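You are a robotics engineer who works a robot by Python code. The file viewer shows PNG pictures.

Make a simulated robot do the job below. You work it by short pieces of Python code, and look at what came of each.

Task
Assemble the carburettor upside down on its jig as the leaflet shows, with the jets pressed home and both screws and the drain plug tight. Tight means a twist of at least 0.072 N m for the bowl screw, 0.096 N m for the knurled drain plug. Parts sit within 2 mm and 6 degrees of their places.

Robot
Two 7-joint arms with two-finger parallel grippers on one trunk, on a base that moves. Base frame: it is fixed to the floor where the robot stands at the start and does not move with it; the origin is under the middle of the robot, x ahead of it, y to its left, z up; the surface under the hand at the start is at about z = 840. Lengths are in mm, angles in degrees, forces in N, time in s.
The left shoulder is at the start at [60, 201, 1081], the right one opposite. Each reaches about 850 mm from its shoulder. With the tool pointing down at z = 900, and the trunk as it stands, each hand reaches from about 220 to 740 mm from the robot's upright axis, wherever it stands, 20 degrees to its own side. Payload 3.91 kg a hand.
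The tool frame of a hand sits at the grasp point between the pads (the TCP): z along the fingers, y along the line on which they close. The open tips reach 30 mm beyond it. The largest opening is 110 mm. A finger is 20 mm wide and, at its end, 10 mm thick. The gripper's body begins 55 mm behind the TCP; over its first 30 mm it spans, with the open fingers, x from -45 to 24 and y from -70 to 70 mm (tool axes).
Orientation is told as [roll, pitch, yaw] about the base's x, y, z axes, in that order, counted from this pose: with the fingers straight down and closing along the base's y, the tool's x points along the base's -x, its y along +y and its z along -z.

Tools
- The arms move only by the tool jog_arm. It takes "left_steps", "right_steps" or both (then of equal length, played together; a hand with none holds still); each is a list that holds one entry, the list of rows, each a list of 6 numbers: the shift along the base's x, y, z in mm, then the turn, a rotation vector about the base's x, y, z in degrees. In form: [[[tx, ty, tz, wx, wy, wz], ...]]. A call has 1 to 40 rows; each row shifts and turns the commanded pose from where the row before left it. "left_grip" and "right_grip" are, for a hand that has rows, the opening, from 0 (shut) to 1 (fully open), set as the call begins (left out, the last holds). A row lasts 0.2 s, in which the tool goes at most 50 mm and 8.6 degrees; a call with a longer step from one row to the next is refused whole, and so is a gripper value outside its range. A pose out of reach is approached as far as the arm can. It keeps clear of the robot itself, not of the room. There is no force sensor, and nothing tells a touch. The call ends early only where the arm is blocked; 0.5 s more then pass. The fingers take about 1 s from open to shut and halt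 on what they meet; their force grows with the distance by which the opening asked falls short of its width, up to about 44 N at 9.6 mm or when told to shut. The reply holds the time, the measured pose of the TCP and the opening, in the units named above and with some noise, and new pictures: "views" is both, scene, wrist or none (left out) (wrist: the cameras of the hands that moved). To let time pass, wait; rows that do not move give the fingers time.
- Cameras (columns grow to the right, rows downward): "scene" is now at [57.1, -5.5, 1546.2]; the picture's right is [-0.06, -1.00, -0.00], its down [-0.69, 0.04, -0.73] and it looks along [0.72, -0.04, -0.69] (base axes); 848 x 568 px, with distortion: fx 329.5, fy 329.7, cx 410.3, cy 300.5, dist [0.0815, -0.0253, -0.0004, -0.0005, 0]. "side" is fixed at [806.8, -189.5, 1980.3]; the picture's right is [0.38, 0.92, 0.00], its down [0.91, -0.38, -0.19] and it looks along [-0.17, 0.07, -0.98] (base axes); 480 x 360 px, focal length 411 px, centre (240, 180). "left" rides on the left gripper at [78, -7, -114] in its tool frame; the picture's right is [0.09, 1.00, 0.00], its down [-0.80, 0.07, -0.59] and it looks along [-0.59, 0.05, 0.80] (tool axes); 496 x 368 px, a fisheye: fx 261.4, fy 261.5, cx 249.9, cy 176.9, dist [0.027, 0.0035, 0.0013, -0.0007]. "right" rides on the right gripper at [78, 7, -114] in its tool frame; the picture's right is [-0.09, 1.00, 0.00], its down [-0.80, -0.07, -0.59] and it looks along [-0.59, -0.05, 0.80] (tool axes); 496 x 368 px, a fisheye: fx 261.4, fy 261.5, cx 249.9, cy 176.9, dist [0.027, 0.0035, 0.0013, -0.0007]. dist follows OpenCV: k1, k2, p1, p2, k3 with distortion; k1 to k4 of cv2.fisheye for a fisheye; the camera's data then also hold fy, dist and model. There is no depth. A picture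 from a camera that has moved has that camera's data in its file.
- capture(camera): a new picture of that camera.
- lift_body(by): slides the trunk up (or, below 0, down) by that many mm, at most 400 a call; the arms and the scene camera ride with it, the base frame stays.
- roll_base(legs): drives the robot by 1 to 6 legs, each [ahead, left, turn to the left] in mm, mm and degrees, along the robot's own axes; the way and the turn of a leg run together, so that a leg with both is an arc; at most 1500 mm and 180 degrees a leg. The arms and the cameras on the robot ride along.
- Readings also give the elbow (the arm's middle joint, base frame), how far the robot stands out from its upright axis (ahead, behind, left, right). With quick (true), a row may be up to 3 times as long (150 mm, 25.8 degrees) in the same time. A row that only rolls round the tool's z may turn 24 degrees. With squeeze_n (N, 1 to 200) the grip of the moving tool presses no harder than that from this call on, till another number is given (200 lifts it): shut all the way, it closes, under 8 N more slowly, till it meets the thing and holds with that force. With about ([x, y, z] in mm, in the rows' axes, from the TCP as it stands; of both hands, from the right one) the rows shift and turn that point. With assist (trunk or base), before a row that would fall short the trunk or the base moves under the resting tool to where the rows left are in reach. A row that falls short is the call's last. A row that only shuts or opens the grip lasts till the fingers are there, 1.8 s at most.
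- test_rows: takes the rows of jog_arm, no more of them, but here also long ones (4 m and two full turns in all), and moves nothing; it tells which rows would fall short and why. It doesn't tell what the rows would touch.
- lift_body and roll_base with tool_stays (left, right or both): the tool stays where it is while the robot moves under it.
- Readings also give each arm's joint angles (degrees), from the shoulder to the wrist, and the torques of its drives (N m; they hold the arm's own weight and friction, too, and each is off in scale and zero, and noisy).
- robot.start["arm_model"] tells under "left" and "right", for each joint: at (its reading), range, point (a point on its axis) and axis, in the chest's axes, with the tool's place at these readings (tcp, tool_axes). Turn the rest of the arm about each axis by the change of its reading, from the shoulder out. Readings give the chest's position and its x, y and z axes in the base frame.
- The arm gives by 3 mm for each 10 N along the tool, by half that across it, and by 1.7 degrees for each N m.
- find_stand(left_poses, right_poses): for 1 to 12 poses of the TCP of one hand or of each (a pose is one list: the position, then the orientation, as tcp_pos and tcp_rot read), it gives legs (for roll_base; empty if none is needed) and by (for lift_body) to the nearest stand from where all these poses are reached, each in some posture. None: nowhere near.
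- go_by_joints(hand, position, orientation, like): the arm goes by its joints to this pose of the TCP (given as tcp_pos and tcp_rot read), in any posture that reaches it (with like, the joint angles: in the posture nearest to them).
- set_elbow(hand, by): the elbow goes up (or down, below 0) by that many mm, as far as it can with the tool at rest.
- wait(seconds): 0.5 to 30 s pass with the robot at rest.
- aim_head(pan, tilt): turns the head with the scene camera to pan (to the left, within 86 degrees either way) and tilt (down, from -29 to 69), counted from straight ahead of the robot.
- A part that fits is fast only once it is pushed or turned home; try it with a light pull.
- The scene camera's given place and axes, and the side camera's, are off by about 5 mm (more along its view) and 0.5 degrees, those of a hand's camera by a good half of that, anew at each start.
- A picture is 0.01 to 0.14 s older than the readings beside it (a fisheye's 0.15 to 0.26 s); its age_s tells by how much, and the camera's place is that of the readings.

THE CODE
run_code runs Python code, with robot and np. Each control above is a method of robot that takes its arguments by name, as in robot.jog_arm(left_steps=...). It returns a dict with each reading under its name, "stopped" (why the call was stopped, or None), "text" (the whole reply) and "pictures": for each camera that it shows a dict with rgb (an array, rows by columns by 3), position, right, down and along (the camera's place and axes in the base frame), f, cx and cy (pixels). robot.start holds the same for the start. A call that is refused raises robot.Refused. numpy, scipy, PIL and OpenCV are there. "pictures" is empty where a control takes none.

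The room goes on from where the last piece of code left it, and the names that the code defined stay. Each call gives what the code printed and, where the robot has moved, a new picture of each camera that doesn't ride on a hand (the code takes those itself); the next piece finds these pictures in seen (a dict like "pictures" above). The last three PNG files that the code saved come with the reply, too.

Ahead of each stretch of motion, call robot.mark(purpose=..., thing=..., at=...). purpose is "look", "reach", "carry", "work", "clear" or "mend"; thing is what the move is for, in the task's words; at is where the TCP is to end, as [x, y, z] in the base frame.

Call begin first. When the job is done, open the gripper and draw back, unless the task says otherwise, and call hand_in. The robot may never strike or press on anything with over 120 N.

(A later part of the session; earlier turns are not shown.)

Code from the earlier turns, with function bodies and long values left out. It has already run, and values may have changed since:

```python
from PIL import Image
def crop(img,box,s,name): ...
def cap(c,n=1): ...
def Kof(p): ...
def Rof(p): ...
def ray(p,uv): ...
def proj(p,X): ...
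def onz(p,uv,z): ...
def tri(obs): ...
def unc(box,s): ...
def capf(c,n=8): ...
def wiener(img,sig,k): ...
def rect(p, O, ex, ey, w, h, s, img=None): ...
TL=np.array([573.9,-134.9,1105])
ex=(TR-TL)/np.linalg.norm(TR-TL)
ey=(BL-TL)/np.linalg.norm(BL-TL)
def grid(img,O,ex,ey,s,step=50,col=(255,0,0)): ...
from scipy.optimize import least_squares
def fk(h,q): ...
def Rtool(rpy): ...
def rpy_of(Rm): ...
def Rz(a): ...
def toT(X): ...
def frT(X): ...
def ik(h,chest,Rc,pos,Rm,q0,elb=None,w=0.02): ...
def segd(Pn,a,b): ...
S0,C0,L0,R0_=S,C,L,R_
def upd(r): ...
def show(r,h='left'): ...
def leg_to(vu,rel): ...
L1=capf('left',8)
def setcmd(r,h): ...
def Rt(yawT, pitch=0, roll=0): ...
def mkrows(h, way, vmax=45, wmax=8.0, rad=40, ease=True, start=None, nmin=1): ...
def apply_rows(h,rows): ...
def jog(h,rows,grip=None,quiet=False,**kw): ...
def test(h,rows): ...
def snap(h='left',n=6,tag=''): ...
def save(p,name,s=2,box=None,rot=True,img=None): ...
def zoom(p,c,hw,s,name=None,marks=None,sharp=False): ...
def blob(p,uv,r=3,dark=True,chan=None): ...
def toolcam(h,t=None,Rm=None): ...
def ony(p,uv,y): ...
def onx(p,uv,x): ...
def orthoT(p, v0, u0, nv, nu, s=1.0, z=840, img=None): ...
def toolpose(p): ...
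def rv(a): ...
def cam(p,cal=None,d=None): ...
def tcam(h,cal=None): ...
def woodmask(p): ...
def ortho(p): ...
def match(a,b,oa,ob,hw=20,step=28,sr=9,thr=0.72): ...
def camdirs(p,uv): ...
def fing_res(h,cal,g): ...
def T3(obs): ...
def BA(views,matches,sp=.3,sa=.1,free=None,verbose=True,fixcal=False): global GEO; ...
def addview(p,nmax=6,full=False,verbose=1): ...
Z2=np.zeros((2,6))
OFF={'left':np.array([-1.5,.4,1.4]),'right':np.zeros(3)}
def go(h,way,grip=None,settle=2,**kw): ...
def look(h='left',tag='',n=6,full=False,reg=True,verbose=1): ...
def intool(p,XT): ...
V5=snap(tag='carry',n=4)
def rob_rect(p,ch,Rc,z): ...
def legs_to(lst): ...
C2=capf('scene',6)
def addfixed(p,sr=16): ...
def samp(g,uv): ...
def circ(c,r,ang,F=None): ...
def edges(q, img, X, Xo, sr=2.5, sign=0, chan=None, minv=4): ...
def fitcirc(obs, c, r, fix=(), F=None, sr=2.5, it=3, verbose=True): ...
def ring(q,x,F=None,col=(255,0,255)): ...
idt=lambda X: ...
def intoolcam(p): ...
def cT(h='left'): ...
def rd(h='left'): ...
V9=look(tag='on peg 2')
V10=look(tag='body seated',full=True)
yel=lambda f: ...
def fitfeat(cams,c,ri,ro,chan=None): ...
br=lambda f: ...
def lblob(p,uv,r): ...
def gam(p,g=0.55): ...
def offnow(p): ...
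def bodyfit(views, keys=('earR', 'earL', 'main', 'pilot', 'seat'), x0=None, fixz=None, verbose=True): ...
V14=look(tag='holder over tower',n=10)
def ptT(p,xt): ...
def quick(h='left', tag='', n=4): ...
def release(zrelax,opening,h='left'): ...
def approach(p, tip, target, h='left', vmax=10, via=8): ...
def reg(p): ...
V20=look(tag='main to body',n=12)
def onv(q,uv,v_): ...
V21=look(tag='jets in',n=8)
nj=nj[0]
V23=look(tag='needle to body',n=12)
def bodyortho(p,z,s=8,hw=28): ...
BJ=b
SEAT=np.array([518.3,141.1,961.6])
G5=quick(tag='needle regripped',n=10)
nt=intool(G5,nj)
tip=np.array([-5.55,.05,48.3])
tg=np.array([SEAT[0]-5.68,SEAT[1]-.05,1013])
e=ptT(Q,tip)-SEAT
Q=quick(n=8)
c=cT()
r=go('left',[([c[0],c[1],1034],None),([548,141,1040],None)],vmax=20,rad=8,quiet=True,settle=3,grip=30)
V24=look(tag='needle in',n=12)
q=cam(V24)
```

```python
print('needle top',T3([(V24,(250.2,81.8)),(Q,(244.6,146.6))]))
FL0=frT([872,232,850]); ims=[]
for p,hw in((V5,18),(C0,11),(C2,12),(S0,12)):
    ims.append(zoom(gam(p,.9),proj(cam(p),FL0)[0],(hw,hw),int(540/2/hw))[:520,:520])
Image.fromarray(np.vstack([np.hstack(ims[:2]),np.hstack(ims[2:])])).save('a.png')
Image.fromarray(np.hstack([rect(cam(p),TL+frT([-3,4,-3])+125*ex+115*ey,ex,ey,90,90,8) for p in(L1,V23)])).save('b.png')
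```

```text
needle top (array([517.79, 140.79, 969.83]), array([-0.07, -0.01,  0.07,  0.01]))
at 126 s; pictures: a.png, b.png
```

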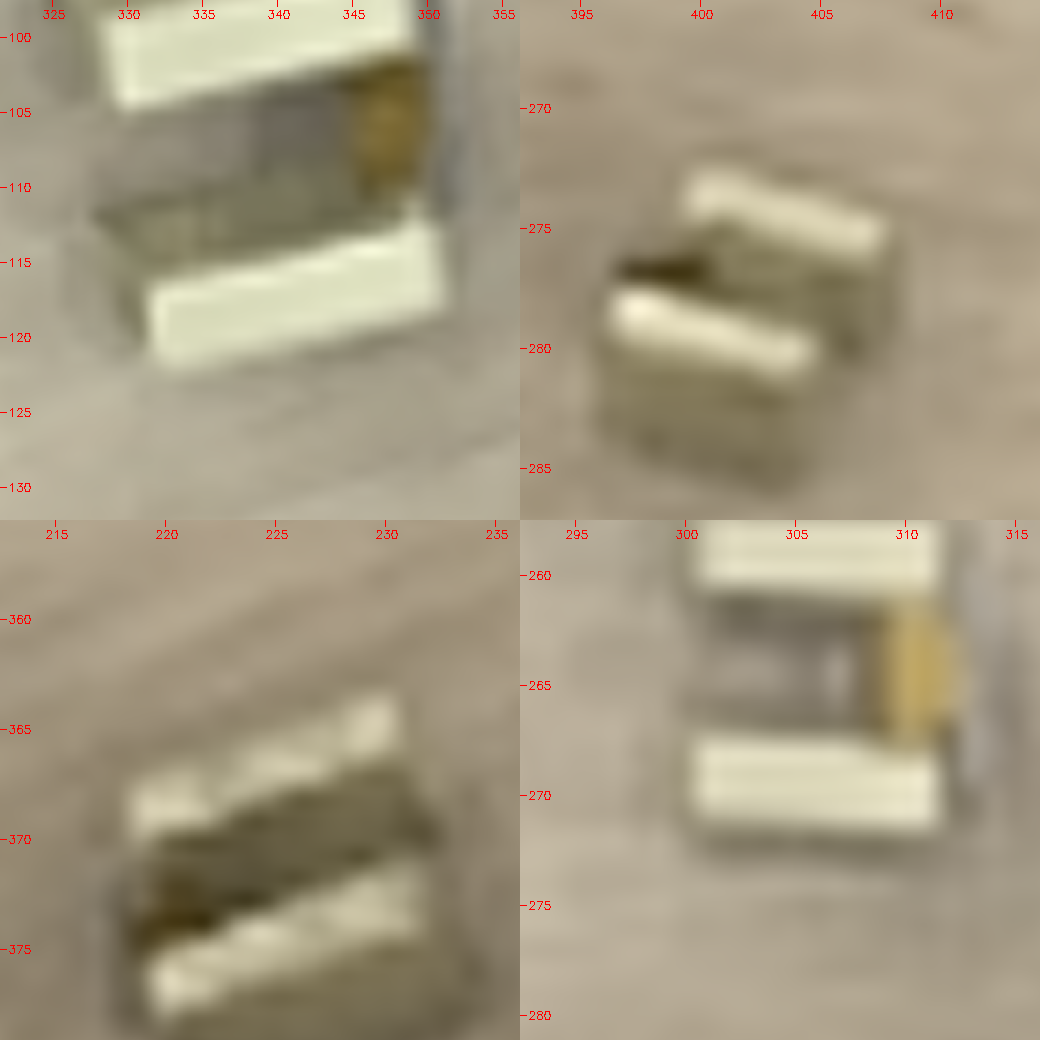

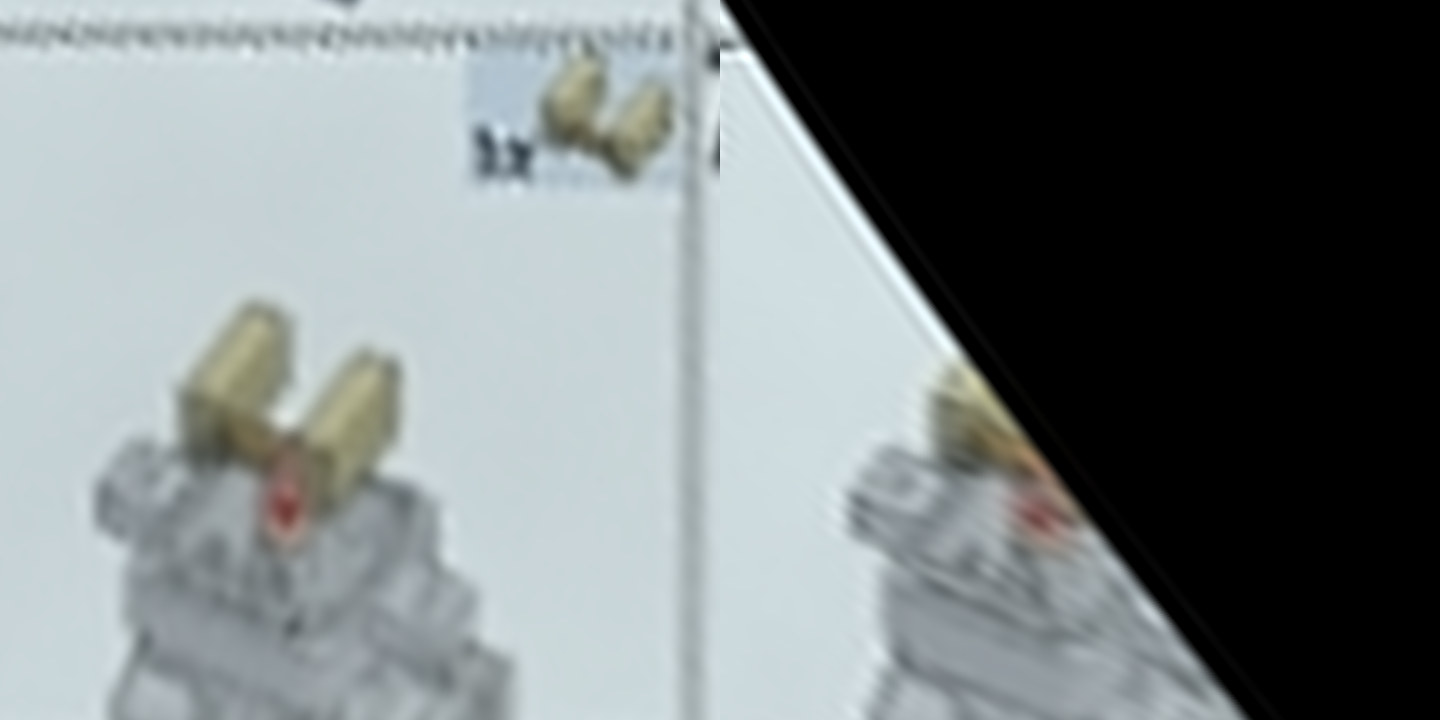

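```python
cr=[T3([(V5,(332.3,122.3)),(S0,(300.3,271.3)),(C0,(408,274.3))]),T3([(V5,(351.3,118)),(S0,(311.5,271.5)),(C0,(400,272.3))]),T3([(V5,(329.3,105)),(S0,(300.6,260.5))]),T3([(V5,(349.3,101)),(S0,(311.5,260.8))])]
for x in cr: print(x)
zf=np.mean([x[0][2] for x in cr]); k=toT(onz(cam(V5),[(332.3,122.3),(351.3,118),(329.3,105),(349.3,101),(331.5,116.8),(350,112.5)],zf)); print(zf,k)
dd=(k[1]-k[0])+(k[3]-k[2])+(k[5]-k[4]); af=np.degrees(np.arctan2(dd[1],dd[0])); fc_=(k[2]+k[3]+k[4]+k[5])/4; print(af,fc_)
yf=af-180
robot.mark(purpose='reach',thing='float',at=frT(fc_+[0,0,22]).tolist())
rows=mkrows('left',[(frT([720,190,1030]),None),(frT([fc_[0]-35,fc_[1]+25,985]),Rt(yf))],rad=80)
test('left',np.vstack([rows,mkrows('left',[(frT(fc_+[0,0,18]),Rt(yf))],start=(frT([fc_[0]-35,fc_[1]+25,985]),Rt(yf)))]))
r=jog('left',np.vstack([rows,Z2]),grip=56)
V25=look(tag='to float',n=10); save(V25,'a.png'); zoom(gam(V25,.9),proj(cam(V25),frT(fc_))[0],(30,30),14,'b.png')
```

```text
(array([873.13, 217.42, 860.46]), array([ 0.41,  0.83,  0.31, -0.31,  0.27,  0.29]))
(array([876.8 , 246.04, 861.13]), array([ 0.59,  0.41, -0.01, -0.15,  0.16,  0.18]))
(array([846.02, 221.14, 858.1 ]), array([-0.05,  0.01,  0.02,  0.02]))
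(array([849.53, 249.31, 861.66]), array([ 0.09, -0.04, -0.06,  0.03]))
860.337752405829 [[871.71 217.24 860.34]
 [876.29 245.53 860.34]
 [844.96 220.89 860.34]
 [850.19 249.47 860.34]
 [863.1  218.6  860.34]
 [867.28 245.87 860.34]]
80.56010250643173 [856.38 233.71 860.34]
20 rows: every row is in reach
left t 129.8 T [821.29 259.54 986.6 ] meas-cmd [-0.09  0.83  1.6 ] [-0.08  0.12 -0.06] w 56.2 q [21.3, 47.5, -5.9, 60.4, -15.1, 64.5, -85.7] elb [ 547.  327. 1328.]
matches [33, 75, 10, 12, 22, 12]
  view to float dT [ 0.66 -1.14 -2.43] [ 0.02  0.1  -0.09] sd [0.08 0.1  0.05 0.03 0.03 0.01]
median res 0.61
tool T [823.23 259.12 985.57] (read [822.57 260.26 987.99] ) off [1.85 0.41 0.57] rot off [-0.11  0.24 -0.21]
at 130 s; pictures: scene, side, a.png, b.png
```

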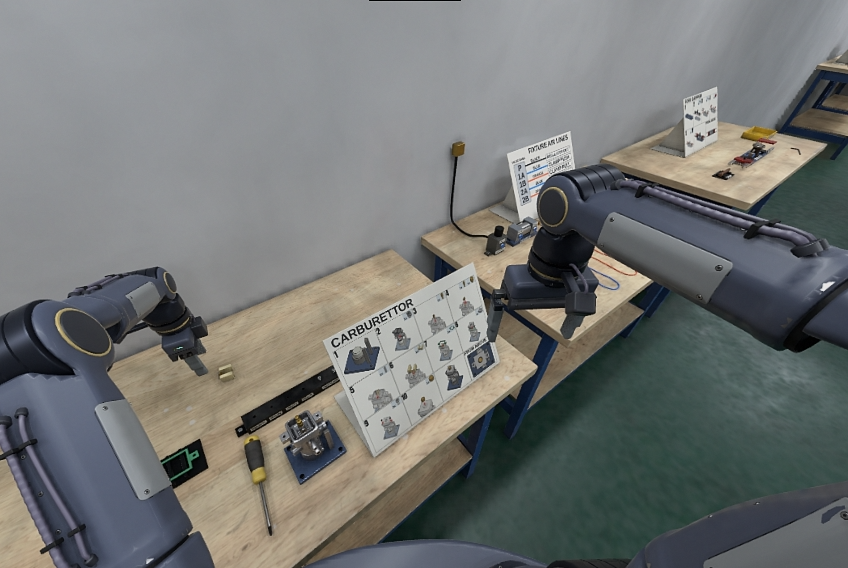

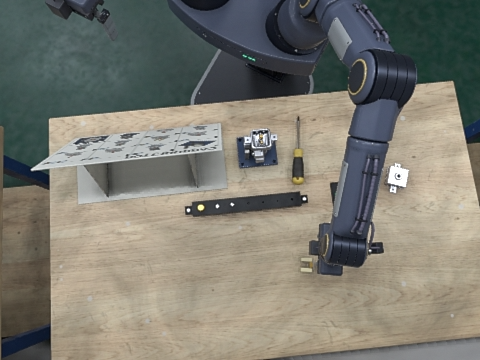

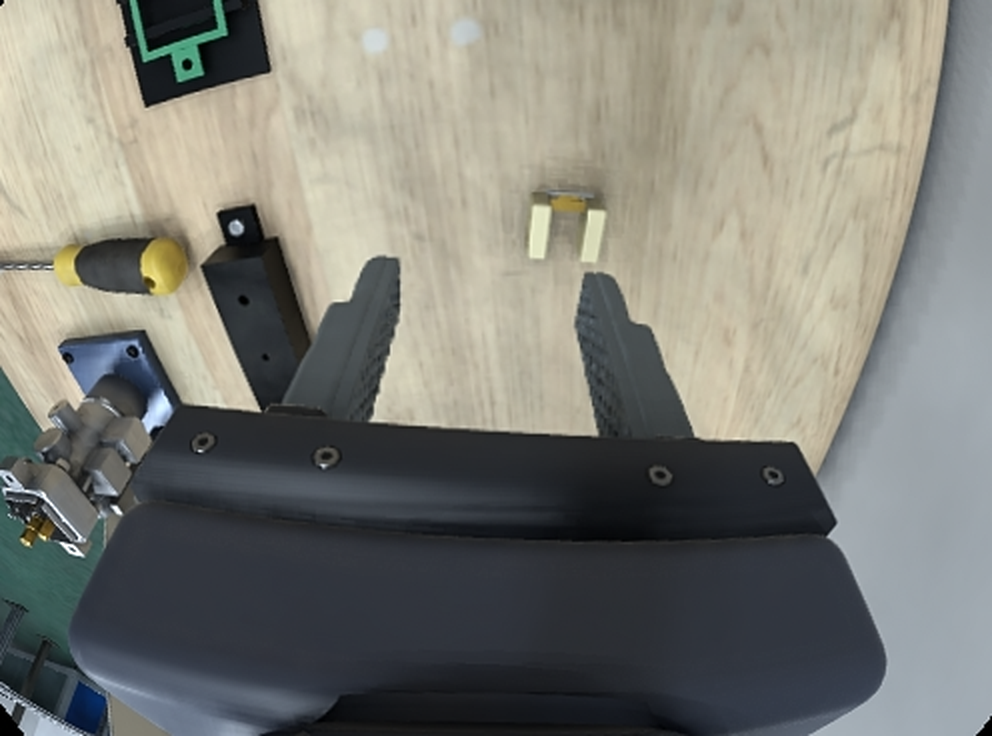

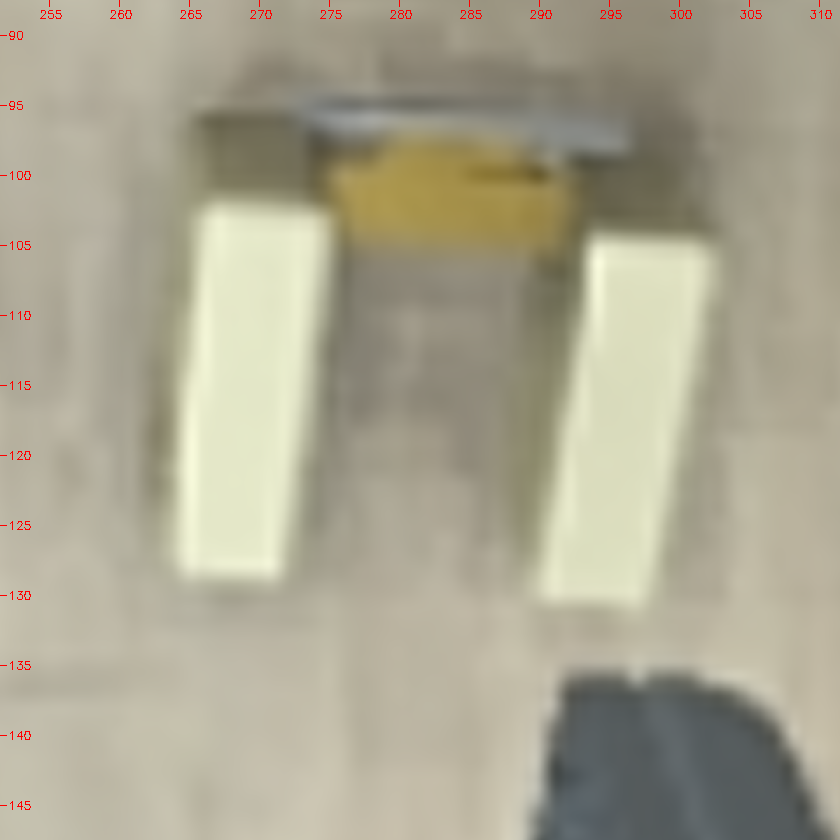

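```python
FC25=[(265.8,101.9),(275.2,102.5),(264.1,128.7),(271.5,129.0),(293.4,104.2),(302.6,104.9),(289.8,130.3),(297.6,130.9)]
k=toT(onz(cam(V25),FC25,859.5)); print(k); fc_=k.mean(0); dd=(k[0]-k[2])+(k[1]-k[3])+(k[4]-k[6])+(k[5]-k[7]); af=np.degrees(np.arctan2(dd[1],dd[0])); print(fc_,af); yf=af-180
OFF['left']=np.array([.5,0,.7])
r=go('left',[(fc_+[0,0,75]-OFF['left'],None),(fc_+[0,0,42]-OFF['left'],Rt(yf+.2))],vmax=25,rad=30,grip=50,settle=3)
V26=look(tag='over float',n=10,full=True,verbose=2); zoom(gam(V26,.9),(246,128),(40,35),14,'b.png')
```

```text
[[841.28 251.65 859.5 ]
 [850.29 250.44 859.5 ]
 [838.11 223.01 859.5 ]
 [845.58 222.14 859.5 ]
 [867.95 247.68 859.5 ]
 [877.04 246.52 859.5 ]
 [864.23 219.44 859.5 ]
 [872.31 218.27 859.5 ]]
[857.1  234.89 859.5 ] 81.81122926715345
left t 131.7 T [857.84 234.27 902.6 ] meas-cmd [ 1.24 -0.62  1.8 ] [0.13 0.18 0.09] w 49.9 q [22.8, 62.9, -5.8, 45.8, -14.6, 63.6, -84.0] elb [ 587.  302. 1249.]
matches [36, 21, 36, 4, 8, 6]
CAL left [ 2.46  2.29  1.39 -0.29  0.26 -0.06] sd [0.24 0.15 0.5  0.02 0.02 0.05] fing 0.54
GEO [  9.69  29.93   0.03  23.63 -63.08  45.02  24.72] ZT 837.91 +- 0.55
  view to float dT [-0.01 -1.12 -1.61] [ 0.01  0.12 -0.11] sd [0.41 0.32 0.19 0.04 0.03 0.02]
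  view over float dT [0.15 1.4  0.36] [ 0.07 -0.03  0.05] sd [0.41 0.32 0.22 0.04 0.04 0.03]
median res 0.39
tool T [857.12 235.11 902.04] (read [856.98 233.71 901.68] ) off [0.53 0.22 1.24] rot off [0.18 0.29 0.04]
at 132 s; pictures: scene, side, b.png
```

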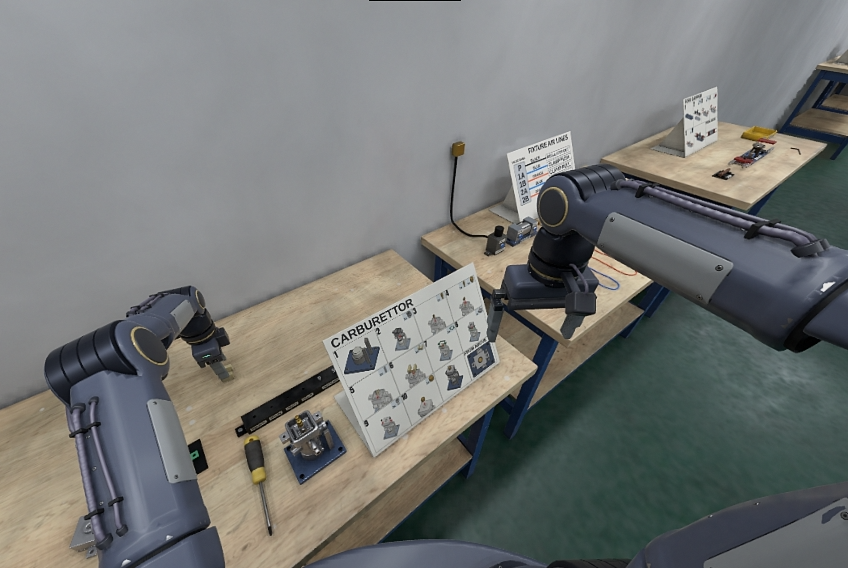

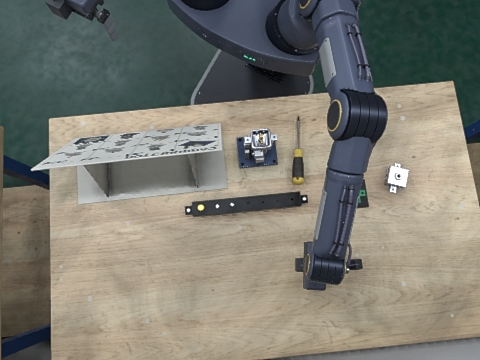

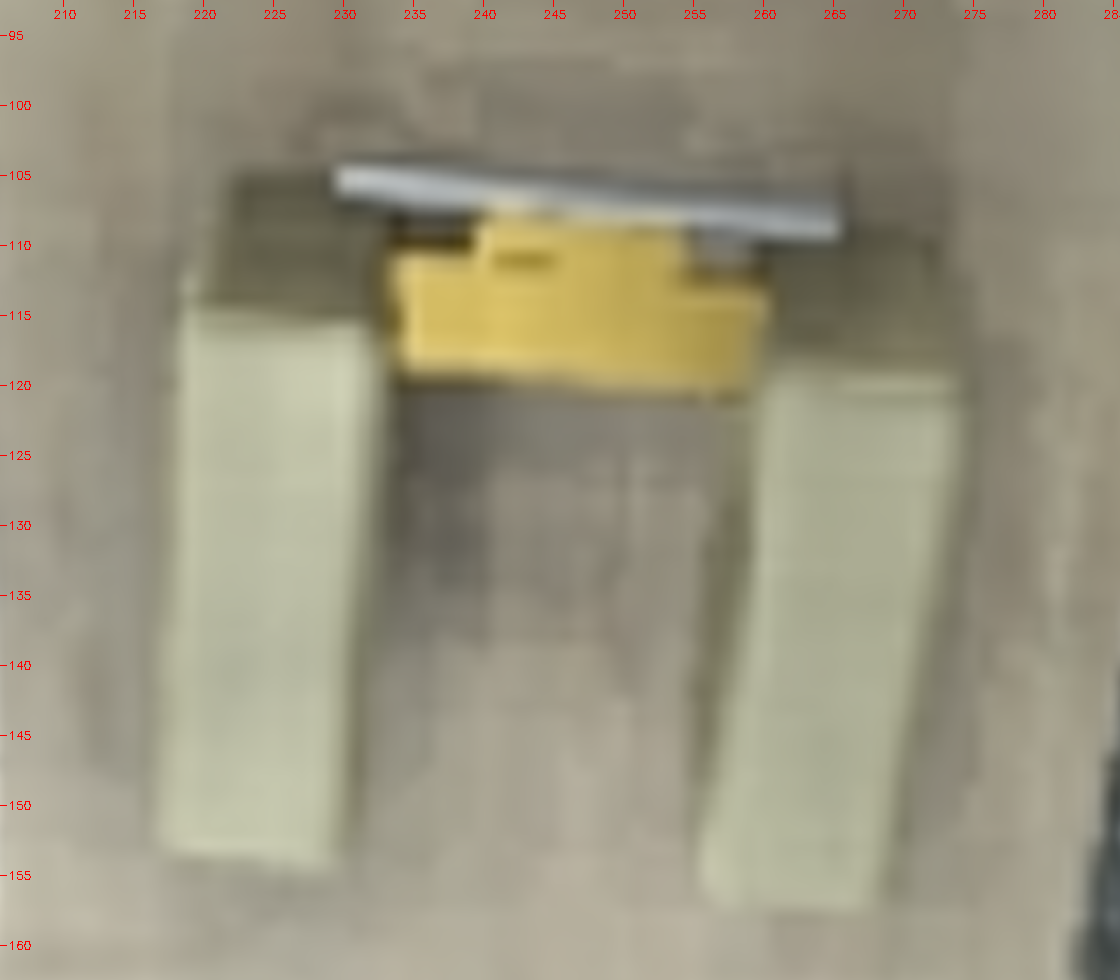

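```python
FC26=[(218.4,114.8),(232.6,115.7),(216.8,153.5),(229.8,154.8),(259.8,118.3),(274.3,119.4),(255.6,157),(268.2,157.8)]
K=[]
for a_,b_ in zip(FC25,FC26): X=T3([(V25,a_),(V26,b_)]); K.append(X[0]); print(X)
K=np.array(K)
pa=T3([(V25,(273,95.8)),(V26,(229.2,105.1))]); pb=T3([(V25,(296.6,97.5)),(V26,(265.6,108.1))]); print('pin',pa,pb)
print('tang',T3([(V25,(275.3,105)),(V26,(233.8,119.1))]),T3([(V25,(292.2,99.8)),(V26,(260.3,113))]))
BJ=bodyfit([V21,V23,V24],('earR','earL'),x0=BJ+[0,0,.8,0])
print('far prong R',T3([(V20,(243.2,5.0)),(V10,(237.8,65.9)),(V14,(235,111)),(V9,(233,143.9))]),'L',T3([(V20,(268.5,7.0)),(V10,(264,67.9)),(V14,(260.3,112.3)),(V9,(262.5,146.5))]))
print('near prong L',T3([(V20,(269,0.0)),(V10,(264.5,60.0)),(V9,(263.5,137.7))]))
print('V23/24 far',T3([(V23,(255.3,123.1)),(V24,(262.3,80.0))]),T3([(V23,(232.8,122.3)),(V24,(239.3,78.9))]))
bodyfit([V10,V14,V20],('earR','earL'))
```

```text
(array([840.62, 250.72, 857.52]), array([-0.04, -0.16,  0.06,  0.24]))
(array([849.74, 249.33, 857.08]), array([-0.05, -0.15,  0.07,  0.22]))
(array([837.21, 224.28, 862.38]), array([-0.15, -0.27,  0.21,  0.39]))
(array([845.17, 220.3 , 857.24]), array([ 0.16,  0.25, -0.23, -0.37]))
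(array([867.31, 247.31, 858.91]), array([-0.08, -0.2 ,  0.12,  0.31]))
(array([876.85, 245.26, 856.73]), array([-0.08, -0.16,  0.11,  0.24]))
(array([863.39, 219.85, 861.34]), array([ 0.05,  0.06, -0.07, -0.09]))
(array([872.15, 216.78, 857.86]), array([ 0.18,  0.18, -0.25, -0.27]))
pin (array([847.98, 255.98, 855.32]), array([-0.07, -0.33,  0.09,  0.5 ])) (array([871.43, 252.04, 853.14]), array([-0.05, -0.17,  0.08,  0.25]))
tang (array([850.02, 245.28, 853.38]), array([-0.05, -0.15,  0.07,  0.22])) (array([867.74, 247.88, 849.56]), array([ 0.17,  0.41, -0.24, -0.62]))
body [529.02 140.96 966.38   0.41] dr [0.07 0.08] medres 0.18
far prong R (array([514.3 , 132.7 , 976.22]), array([ 0.37,  0.19,  0.28, -0.27,  0.72,  0.06, -1.72,  0.03])) L (array([513.96, 148.8 , 976.62]), array([ 0.16,  0.08,  0.07, -0.35, -0.2 ,  0.49, -0.02, -0.31]))
near prong L (array([509.19, 148.63, 976.24]), array([ 0.13, -0.  ,  0.11,  0.02, -0.3 , -0.02]))
V23/24 far (array([514.  , 148.98, 976.44]), array([-0.48, -0.08,  0.52,  0.09])) (array([514.23, 132.75, 977.72]), array([ 0.19,  0.03, -0.21, -0.03]))
body [528.63 140.69 966.56   0.08] dr [0.08 0.12] medres 0.16
at 132 s; pictures: none, as the robot has not moved
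```

```python
def fitsegs(cams,model,x0,free=None,sr=2,it=3,n=10,chan=None,verbose=True,minv=5):
    # model(x) -> list of (A,B,outward,sign[,camlist]) in bench frame
    x=np.array(x0,float); free=list(range(len(x))) if free is None else free; ts=np.linspace(.12,.88,n)[:,None]
    for k in range(it):
        E=[]
        for ci,q in enumerate(cams):
            for si,sg in enumerate(model(x)):
                if len(sg)>4 and ci not in sg[4]: continue
                A,B,o=[np.array(a,float) for a in sg[:3]]; X=frT(A+(B-A)*ts) if q.get('world',True) else A+(B-A)*ts
                oo=frT(o) if q.get('world',True) else o
                uv,ok,nn=edges(q,q['f32'],X,X+.2*oo,sr if k==0 else min(sr,1.3),sg[3],chan,minv)
                if ok.any(): E.append((q,si,ts[ok],uv))
        def res(y):
            xx=x.copy(); xx[free]=y; M=model(xx); out=[]
            for q,si,t_,uv in E:
                A,B=np.array(M[si][0],float),np.array(M[si][1],float); F=frT if q.get('world',True) else (lambda a:a)
                P_=proj(q,F(A+(B-A)*t_)); T_=proj(q,F(A+(B-A)*(t_+.02)))-P_; T_/=np.linalg.norm(T_,axis=1)[:,None]
                out.append((uv-P_)[:,0]*T_[:,1]-(uv-P_)[:,1]*T_[:,0])
            return np.concatenate(out)
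        s=least_squares(res,x[free],loss='soft_l1',f_scale=.25); x[free]=s.x
    if verbose: print('fit',x,'n',len(s.fun),'medres %.2f'%np.median(np.abs(s.fun)))
    return x
def rectsegs(c,yaw,x0,x1,y0,y1,z,sg):
    Rm=Rz(yaw); P_=lambda a,b: np.r_[c[0],c[1],0]+Rm@[a,b,0]+[0,0,z]
    return [(P_(x0,y0),P_(x1,y0),Rm@[0,-1,0],sg),(P_(x0,y1),P_(x1,y1),Rm@[0,1,0],sg),(P_(x0,y0),P_(x0,y1),Rm@[-1,0,0],sg),(P_(x1,y0),P_(x1,y1),Rm@[1,0,0],sg)]
def fmodel(x): return rectsegs(x,x[3],-x[4],x[4],x[5],x[6],x[2],-1)+rectsegs(x,x[3],-x[4],x[4],-x[6],-x[5],x[2],-1)
gch=lambda f:f[...,1:2]
xf=np.array([856.8,234.5,859.5,81.8,14.4,9,18])
for vs in([V25,V26],[V25,V26,V5,S0],[V25,V26,V5,S0,C0]): xf=fitsegs([cam(p) for p in vs],fmodel,xf,chan=gch)
q=cam(V26)
for z in(849,851,853,855):
    pp=toT(onz(q,[(229.2,105.1),(265.6,108.1)],z)); pq=toT(onz(cam(V25),[(273,95.8),(296.6,97.5)],z)); print(z,((pp-xf[:3])@Rz(xf[3]))[:,:2].ravel(),((pq-xf[:3])@Rz(xf[3]))[:,:2].ravel())
Fl=lambda a: frT(xf[:3]+np.array(a,float)@Rz(xf[3]).T)
ims=[zoom(gam(p,.9),proj(cam(p),Fl([12,0,-5]))[0],(hw,hw),int(300/hw),None,[(proj(cam(p),Fl([[x_,-12,z],[x_,12,z]])),col) for x_,z,col in((17,-9,(255,0,0)),(18.5,-6,(0,0,255)))]) for p,hw in((V5,15),(S0,10))]
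Image.fromarray(np.hstack(ims)).save('a.png')
```

```text
fit [856.59 234.45 859.1   81.18  14.54   9.14  17.95] n 160 medres 0.20
fit [856.6  234.23 858.67  81.22  14.57   9.15  18.07] n 320 medres 0.17
fit [856.59 234.36 859.03  81.27  14.52   9.14  18.02] n 400 medres 0.20
849 [ 18.02  12.16  18.34 -12.34] [ 17.64  10.95  18.2  -12.95]
851 [ 18.77  12.07  19.09 -12.13] [ 18.3   11.18  18.85 -12.52]
853 [ 19.53  11.98  19.84 -11.93] [ 18.96  11.42  19.51 -12.09]
855 [ 20.28  11.89  20.59 -11.72] [ 19.62  11.65  20.16 -11.67]
at 132 s; pictures: a.png
```

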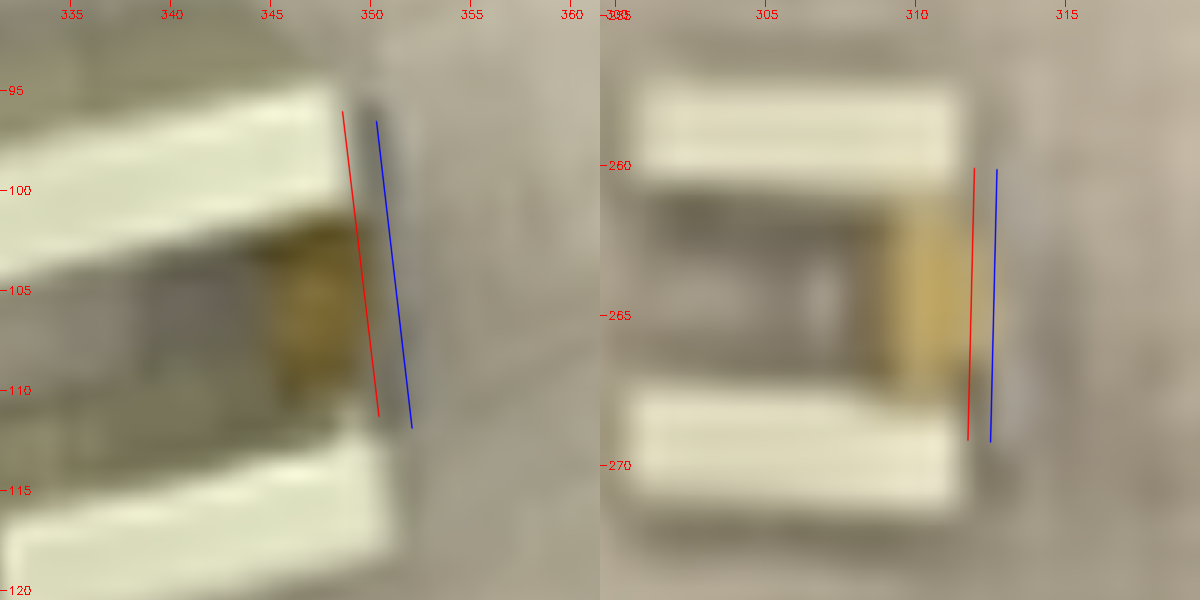

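```python
offnow(V26); yf=xf[3]-180
tg=np.r_[xf[:2],883.6]
r=go('left',[(tg+[0,0,12]-OFF['left'],Rt(yf-.05)),(tg-OFF['left'],None)],vmax=10,rad=3,quiet=True,settle=3)
Q=quick(n=6); print(intool(Q,xf[:3]))
r=jog('left',np.zeros((1,6)),grip=0,squeeze_n=20)
r=jog('left',np.zeros((1,6)),quiet=True)
G6=quick(tag='float gripped',n=10)
xg=fitsegs([cam(G6)],fmodel,xf,free=[0,1,3],chan=gch); print(intool(G6,xg[:3]))
zoom(gam(G6,.9),(246,140),(45,35),12,'b.png')
```

```text
tool T [856.84 234.68 883.78] off [0.77 0.54 1.41] rot off [-0.01  0.09  0.02] n 88 torq [-7.35, -19.53, 1.33, -5.33, 0.0, -0.11, -0.05]
[-0.35 -0.16 24.75]
left t 134.0 T [856.68 233.28 882.6 ] meas-cmd [ 0.61 -0.86  0.24] [-0.07  0.21  0.17] w 36.8 q [23.4, 64.9, -5.5, 45.4, -14.7, 61.9, -84.7] elb [ 589.  299. 1241.]
  tool T [856.44 234.04 883.58] off [ 0.37 -0.11  1.22] rot off [0.02 0.32 0.02] n 91 torq [-6.44, -18.85, 1.58, -5.58, 0.08, 0.06, -0.14]
fit [856.11 233.91 859.03  81.3   14.52   9.14  18.02] n 65 medres 0.28
[-0.17 -0.17 24.56]
at 134 s; pictures: scene, side, b.png
```

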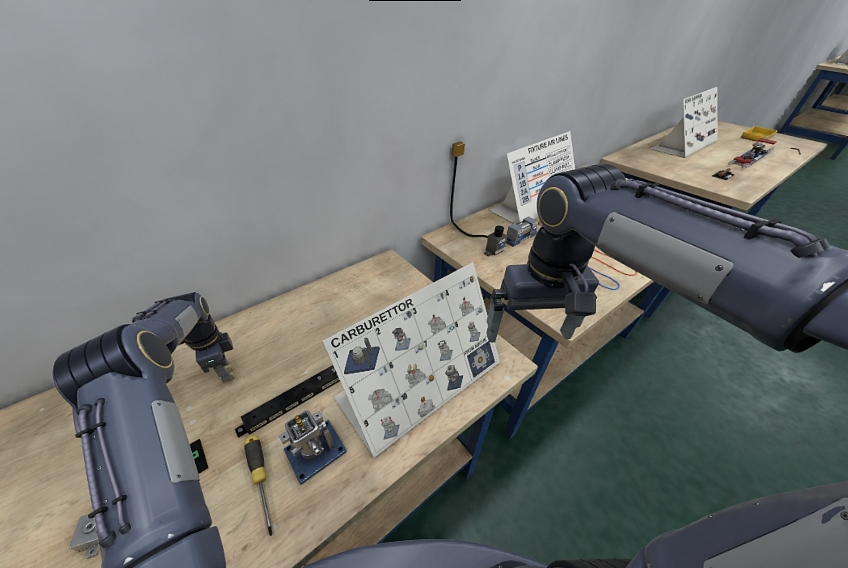

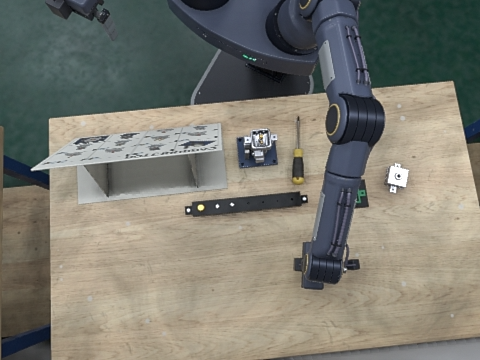

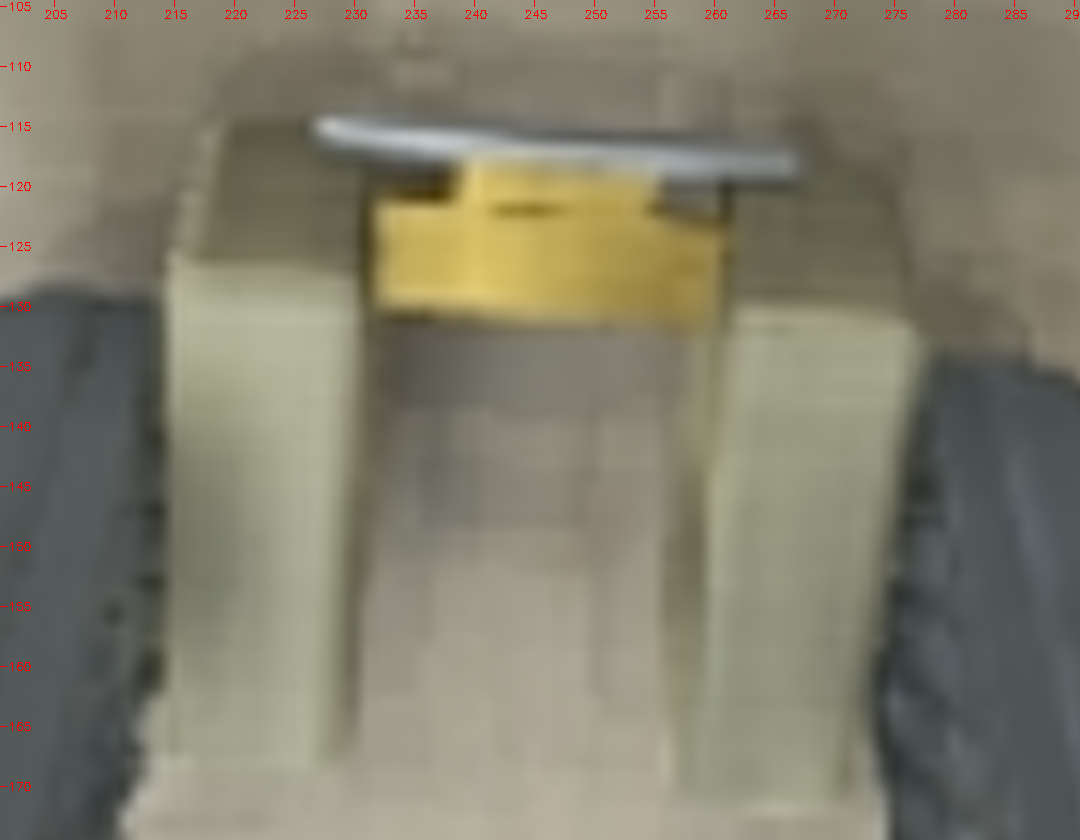

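```python
tc=tcam('left')
for z in(30,31.5,33): print(z,onz(tc,[(226.7,115.0),(267,118.0)],z).ravel(),onz(tc,[(231.7,130.3),(259.5,131.8),(231.8,121.2)],z).ravel())
pin=np.array([19.1,0,31.5]); SL=BJ[:3]+Rz(BJ[3])@[-17.25,0,0]; print(SL)
robot.mark(purpose='carry',thing='float',at=frT([SL[0]+19.1,SL[1],1005]).tolist())
c=cT(); OFF['left']=np.array([-.2,-.3,.6])
r=go('left',[(c+[0,0,90],Rt(yf)),([640,165,1055],Rt(0.3)),([SL[0]+19.1+.2,SL[1]+.4,1043],None)],vmax=42,rad=70,settle=3)
V27=look(tag='float to body',n=10); b=bodyfit([V27],('earR','earL'),fixz=966.45); print(ptT(V27,pin))
zoom(gam(V27,.8),(246,120),(50,45),11,'b.png')
```

```text
30 [ 19.68 -12.16  30.    19.79  11.63  30.  ] [ 9.87 -8.66 30.   10.29  8.2  30.   15.91 -8.94 30.  ]
31.5 [ 19.04 -12.24  31.5   19.16  11.8   31.5 ] [ 9.13 -8.7  31.5   9.56  8.34 31.5  15.23 -8.98 31.5 ]
33 [ 18.41 -12.32  33.    18.52  11.97  33.  ] [ 8.39 -8.74 33.    8.82  8.47 33.   14.56 -9.03 33.  ]
[511.78 140.83 966.38]
left t 138.9 T [ 530.86  140.49 1044.5 ] meas-cmd [-0.22 -0.74  1.5 ] [ 0.2 -0.1 -0.2] w 36.5 q [-35.8, 20.9, -34.4, 117.9, -11.8, 46.2, 44.8] elb [ 368.  299. 1464.]
matches [59, 67, 63, 64, 56, 59, 67]
  view float to body dT [1.23 0.2  0.58] [-0.01 -0.14  0.03] sd [0.08 0.08 0.14 0.02 0.02 0.01]
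median res 0.42
tool T [ 530.41  140.2  1044.67] (read [ 529.18  140.   1044.09] ) off [-0.67 -1.03  1.67] rot off [ 0.03 -0.12 -0.26]
body [529.31 141.11 966.45   0.43] dr [0.11 0.04] medres 0.13
[ 511.38  140.2  1013.13]
at 139 s; pictures: scene, side, b.png
```

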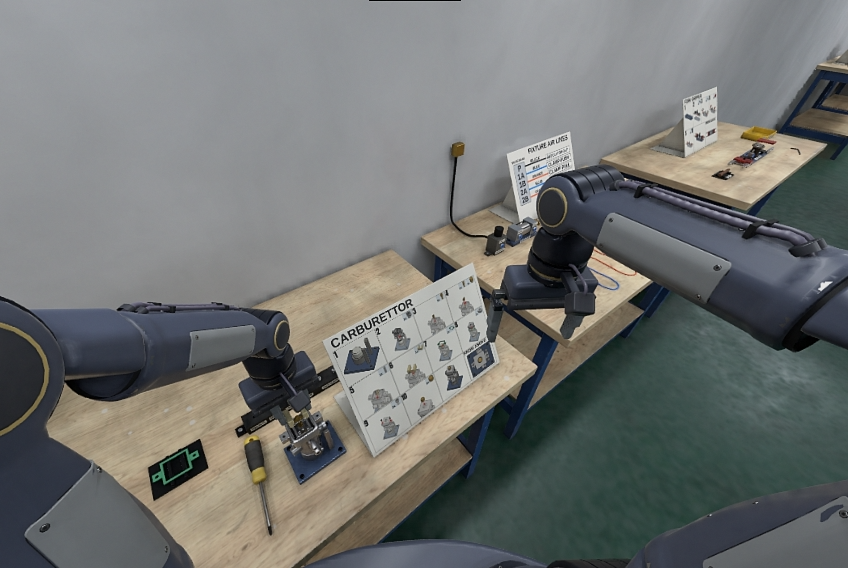

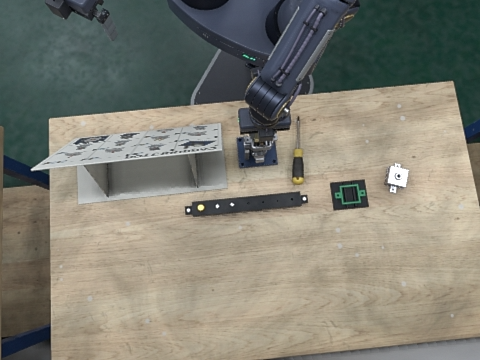

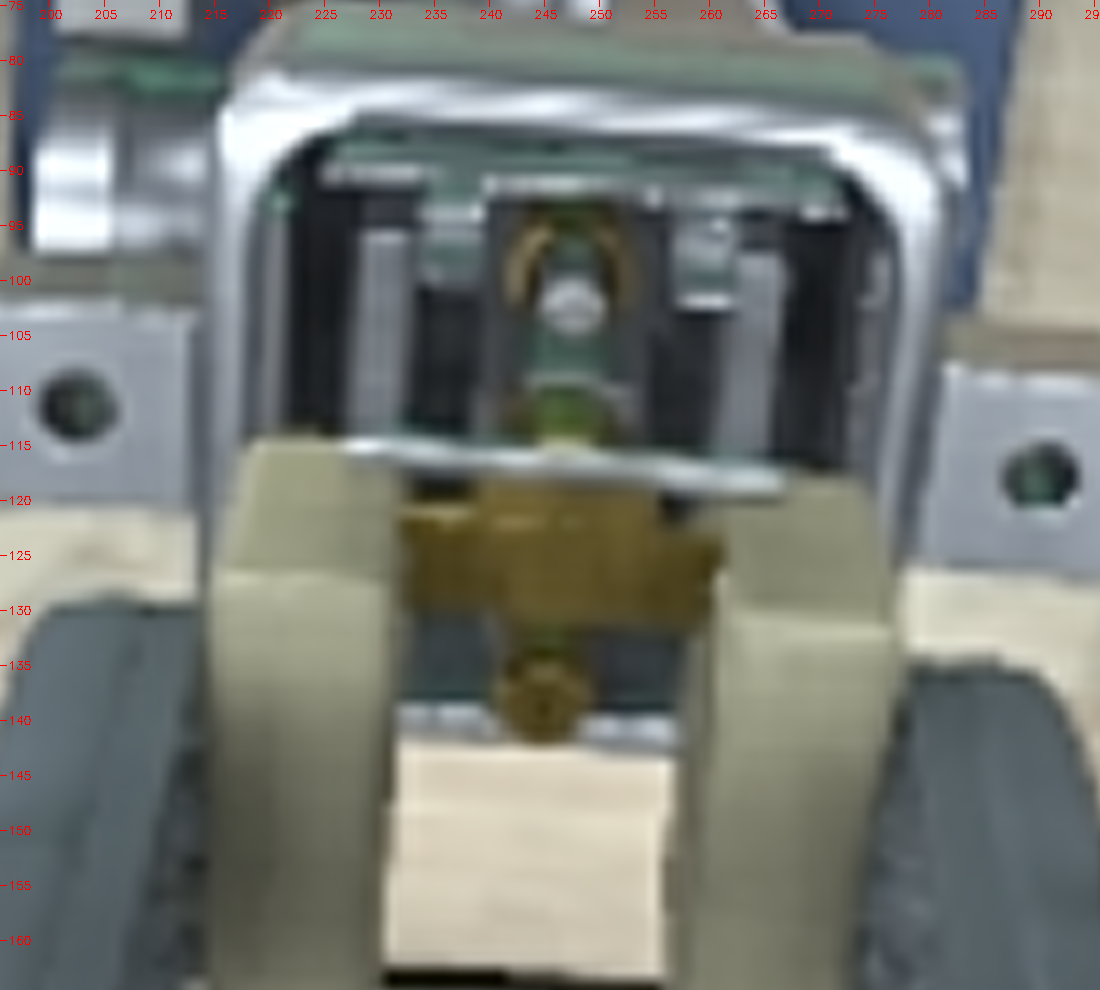

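```python
SL=b[:3]+Rz(b[3])@[-17.05,0,0]; SL[2]=979.5
e=SL-ptT(V27,pin); e[:2]-=[.3,.45]; c=cT()+e+[0,0,1]
r=go('left',[(c+[0,0,28],Rt(.6)),(c,None)],vmax=7,rad=2,quiet=True,settle=3)
Q=quick(n=10); b=bodyfit([Q],('earR','earL'),fixz=966.45); print(ptT(Q,pin)-SL)
q=cam(Q)
zoom(gam(Q,.8),(246,120),(32,20),20,'b.png',[(proj(q,frT([[v_,130,976.4],[v_,152,976.4]])),(255,0,0)) for v_ in(SL[0]-2.45,SL[0]+2.45)])
```

```text
tool T [ 531.84  140.64 1011.66] off [ 0.19 -0.93  1.29] rot off [ 0.05 -0.05 -0.05] n 171 torq [-3.87, -7.16, 1.01, -4.05, 0.02, 0.05, -0.08]
body [529.59 140.96 966.45   0.43] dr [ 0.04 -0.01] medres 0.20
[ 0.51 -0.5   0.64]
at 141 s; pictures: scene, side, b.png
```

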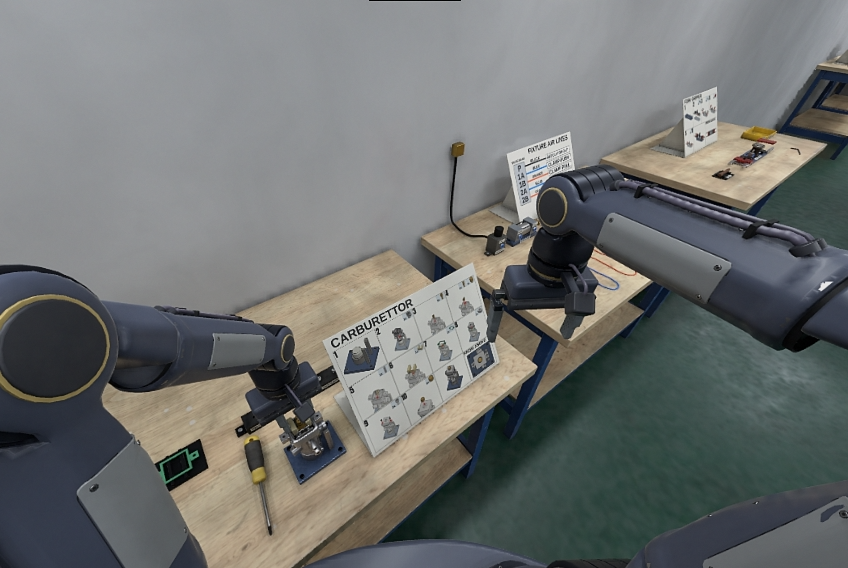

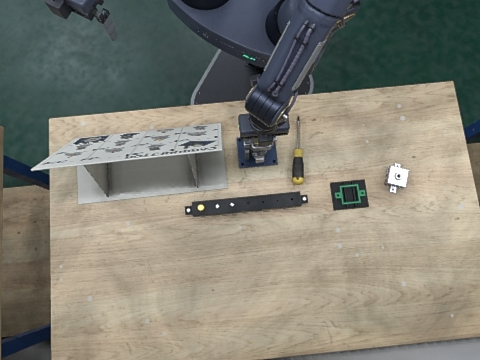

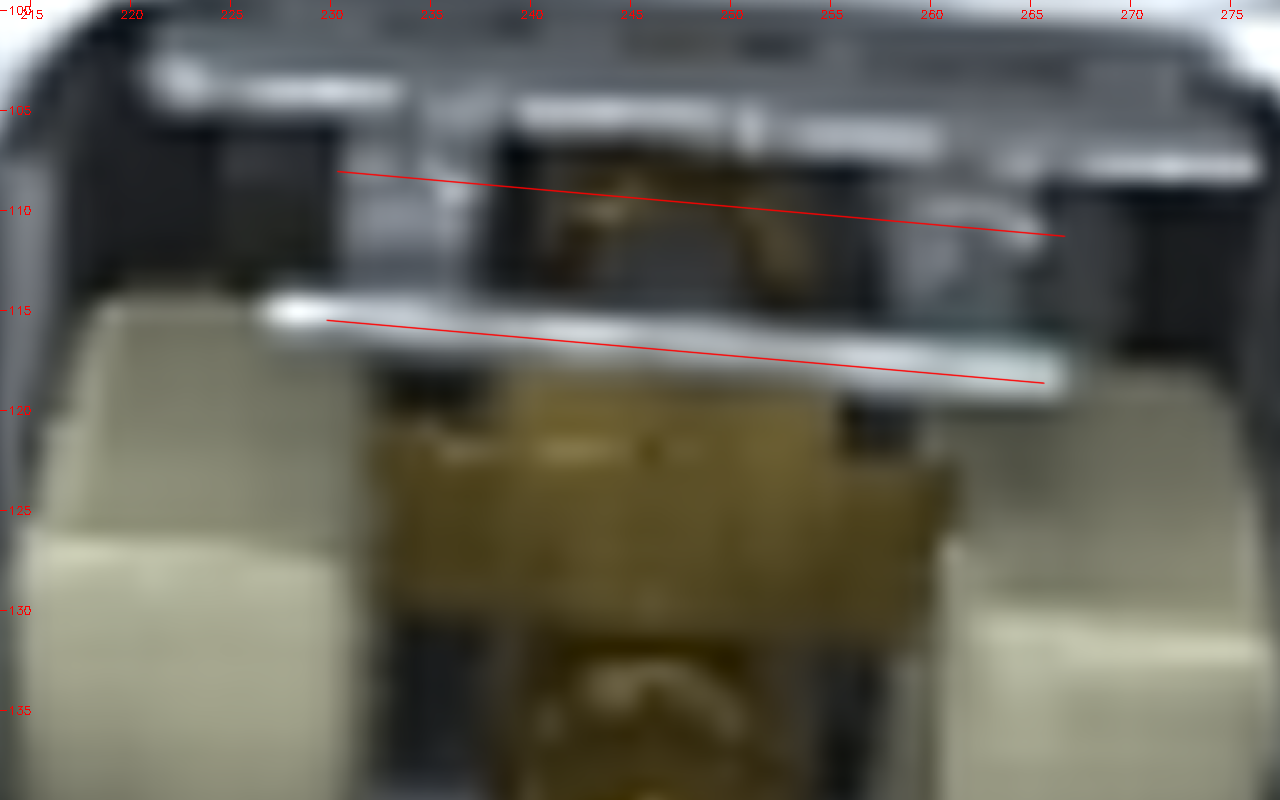

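```python
c=cT()+[-.35,.35,0]
r=go('left',[(c+[0,0,-1],None),([c[0],c[1],1006],None)],vmax=1.5,rad=.3,ease=False,quiet=True,settle=2)
Q=quick(n=6); print(ptT(Q,pin))
if toT(cam(Q)['T'][0])[2]-cT()[2]<1.9:
    r=go('left',[([c[0],c[1],1002.8],None)],vmax=1.2,ease=False,quiet=True,settle=2); Q=quick(n=10); print(ptT(Q,pin))
b=bodyfit([Q],('earR','earL'),fixz=966.45); q=cam(Q)
zoom(gam(Q,.8),(246,125),(36,25),18,'b.png',[(proj(q,frT([[v_,130,976.4],[v_,152,976.4]])),(255,0,0)) for v_ in(SL[0]-2.45,SL[0]+2.45)])
```

```text
tool T [ 530.77  141.24 1007.25] off [-0.53 -0.67  1.25] rot off [ 0.07 -0.03 -0.05] n 155 torq [-4.01, -7.45, 0.94, -3.95, 0.04, -0.02, -0.06]
[511.69 141.09 975.74]
  tool T [ 531.    141.17 1005.36] off [-0.3  -0.74  2.56] rot off [-0.07 -0.08 -0.13] n 153 torq [-3.32, -6.83, 0.59, -3.65, -0.08, 0.08, -0.07]
[511.95 140.98 973.84]
body [529.47 141.06 966.45   0.32] dr [-0.02  0.08] medres 0.32
at 143 s; pictures: scene, side, b.png
```

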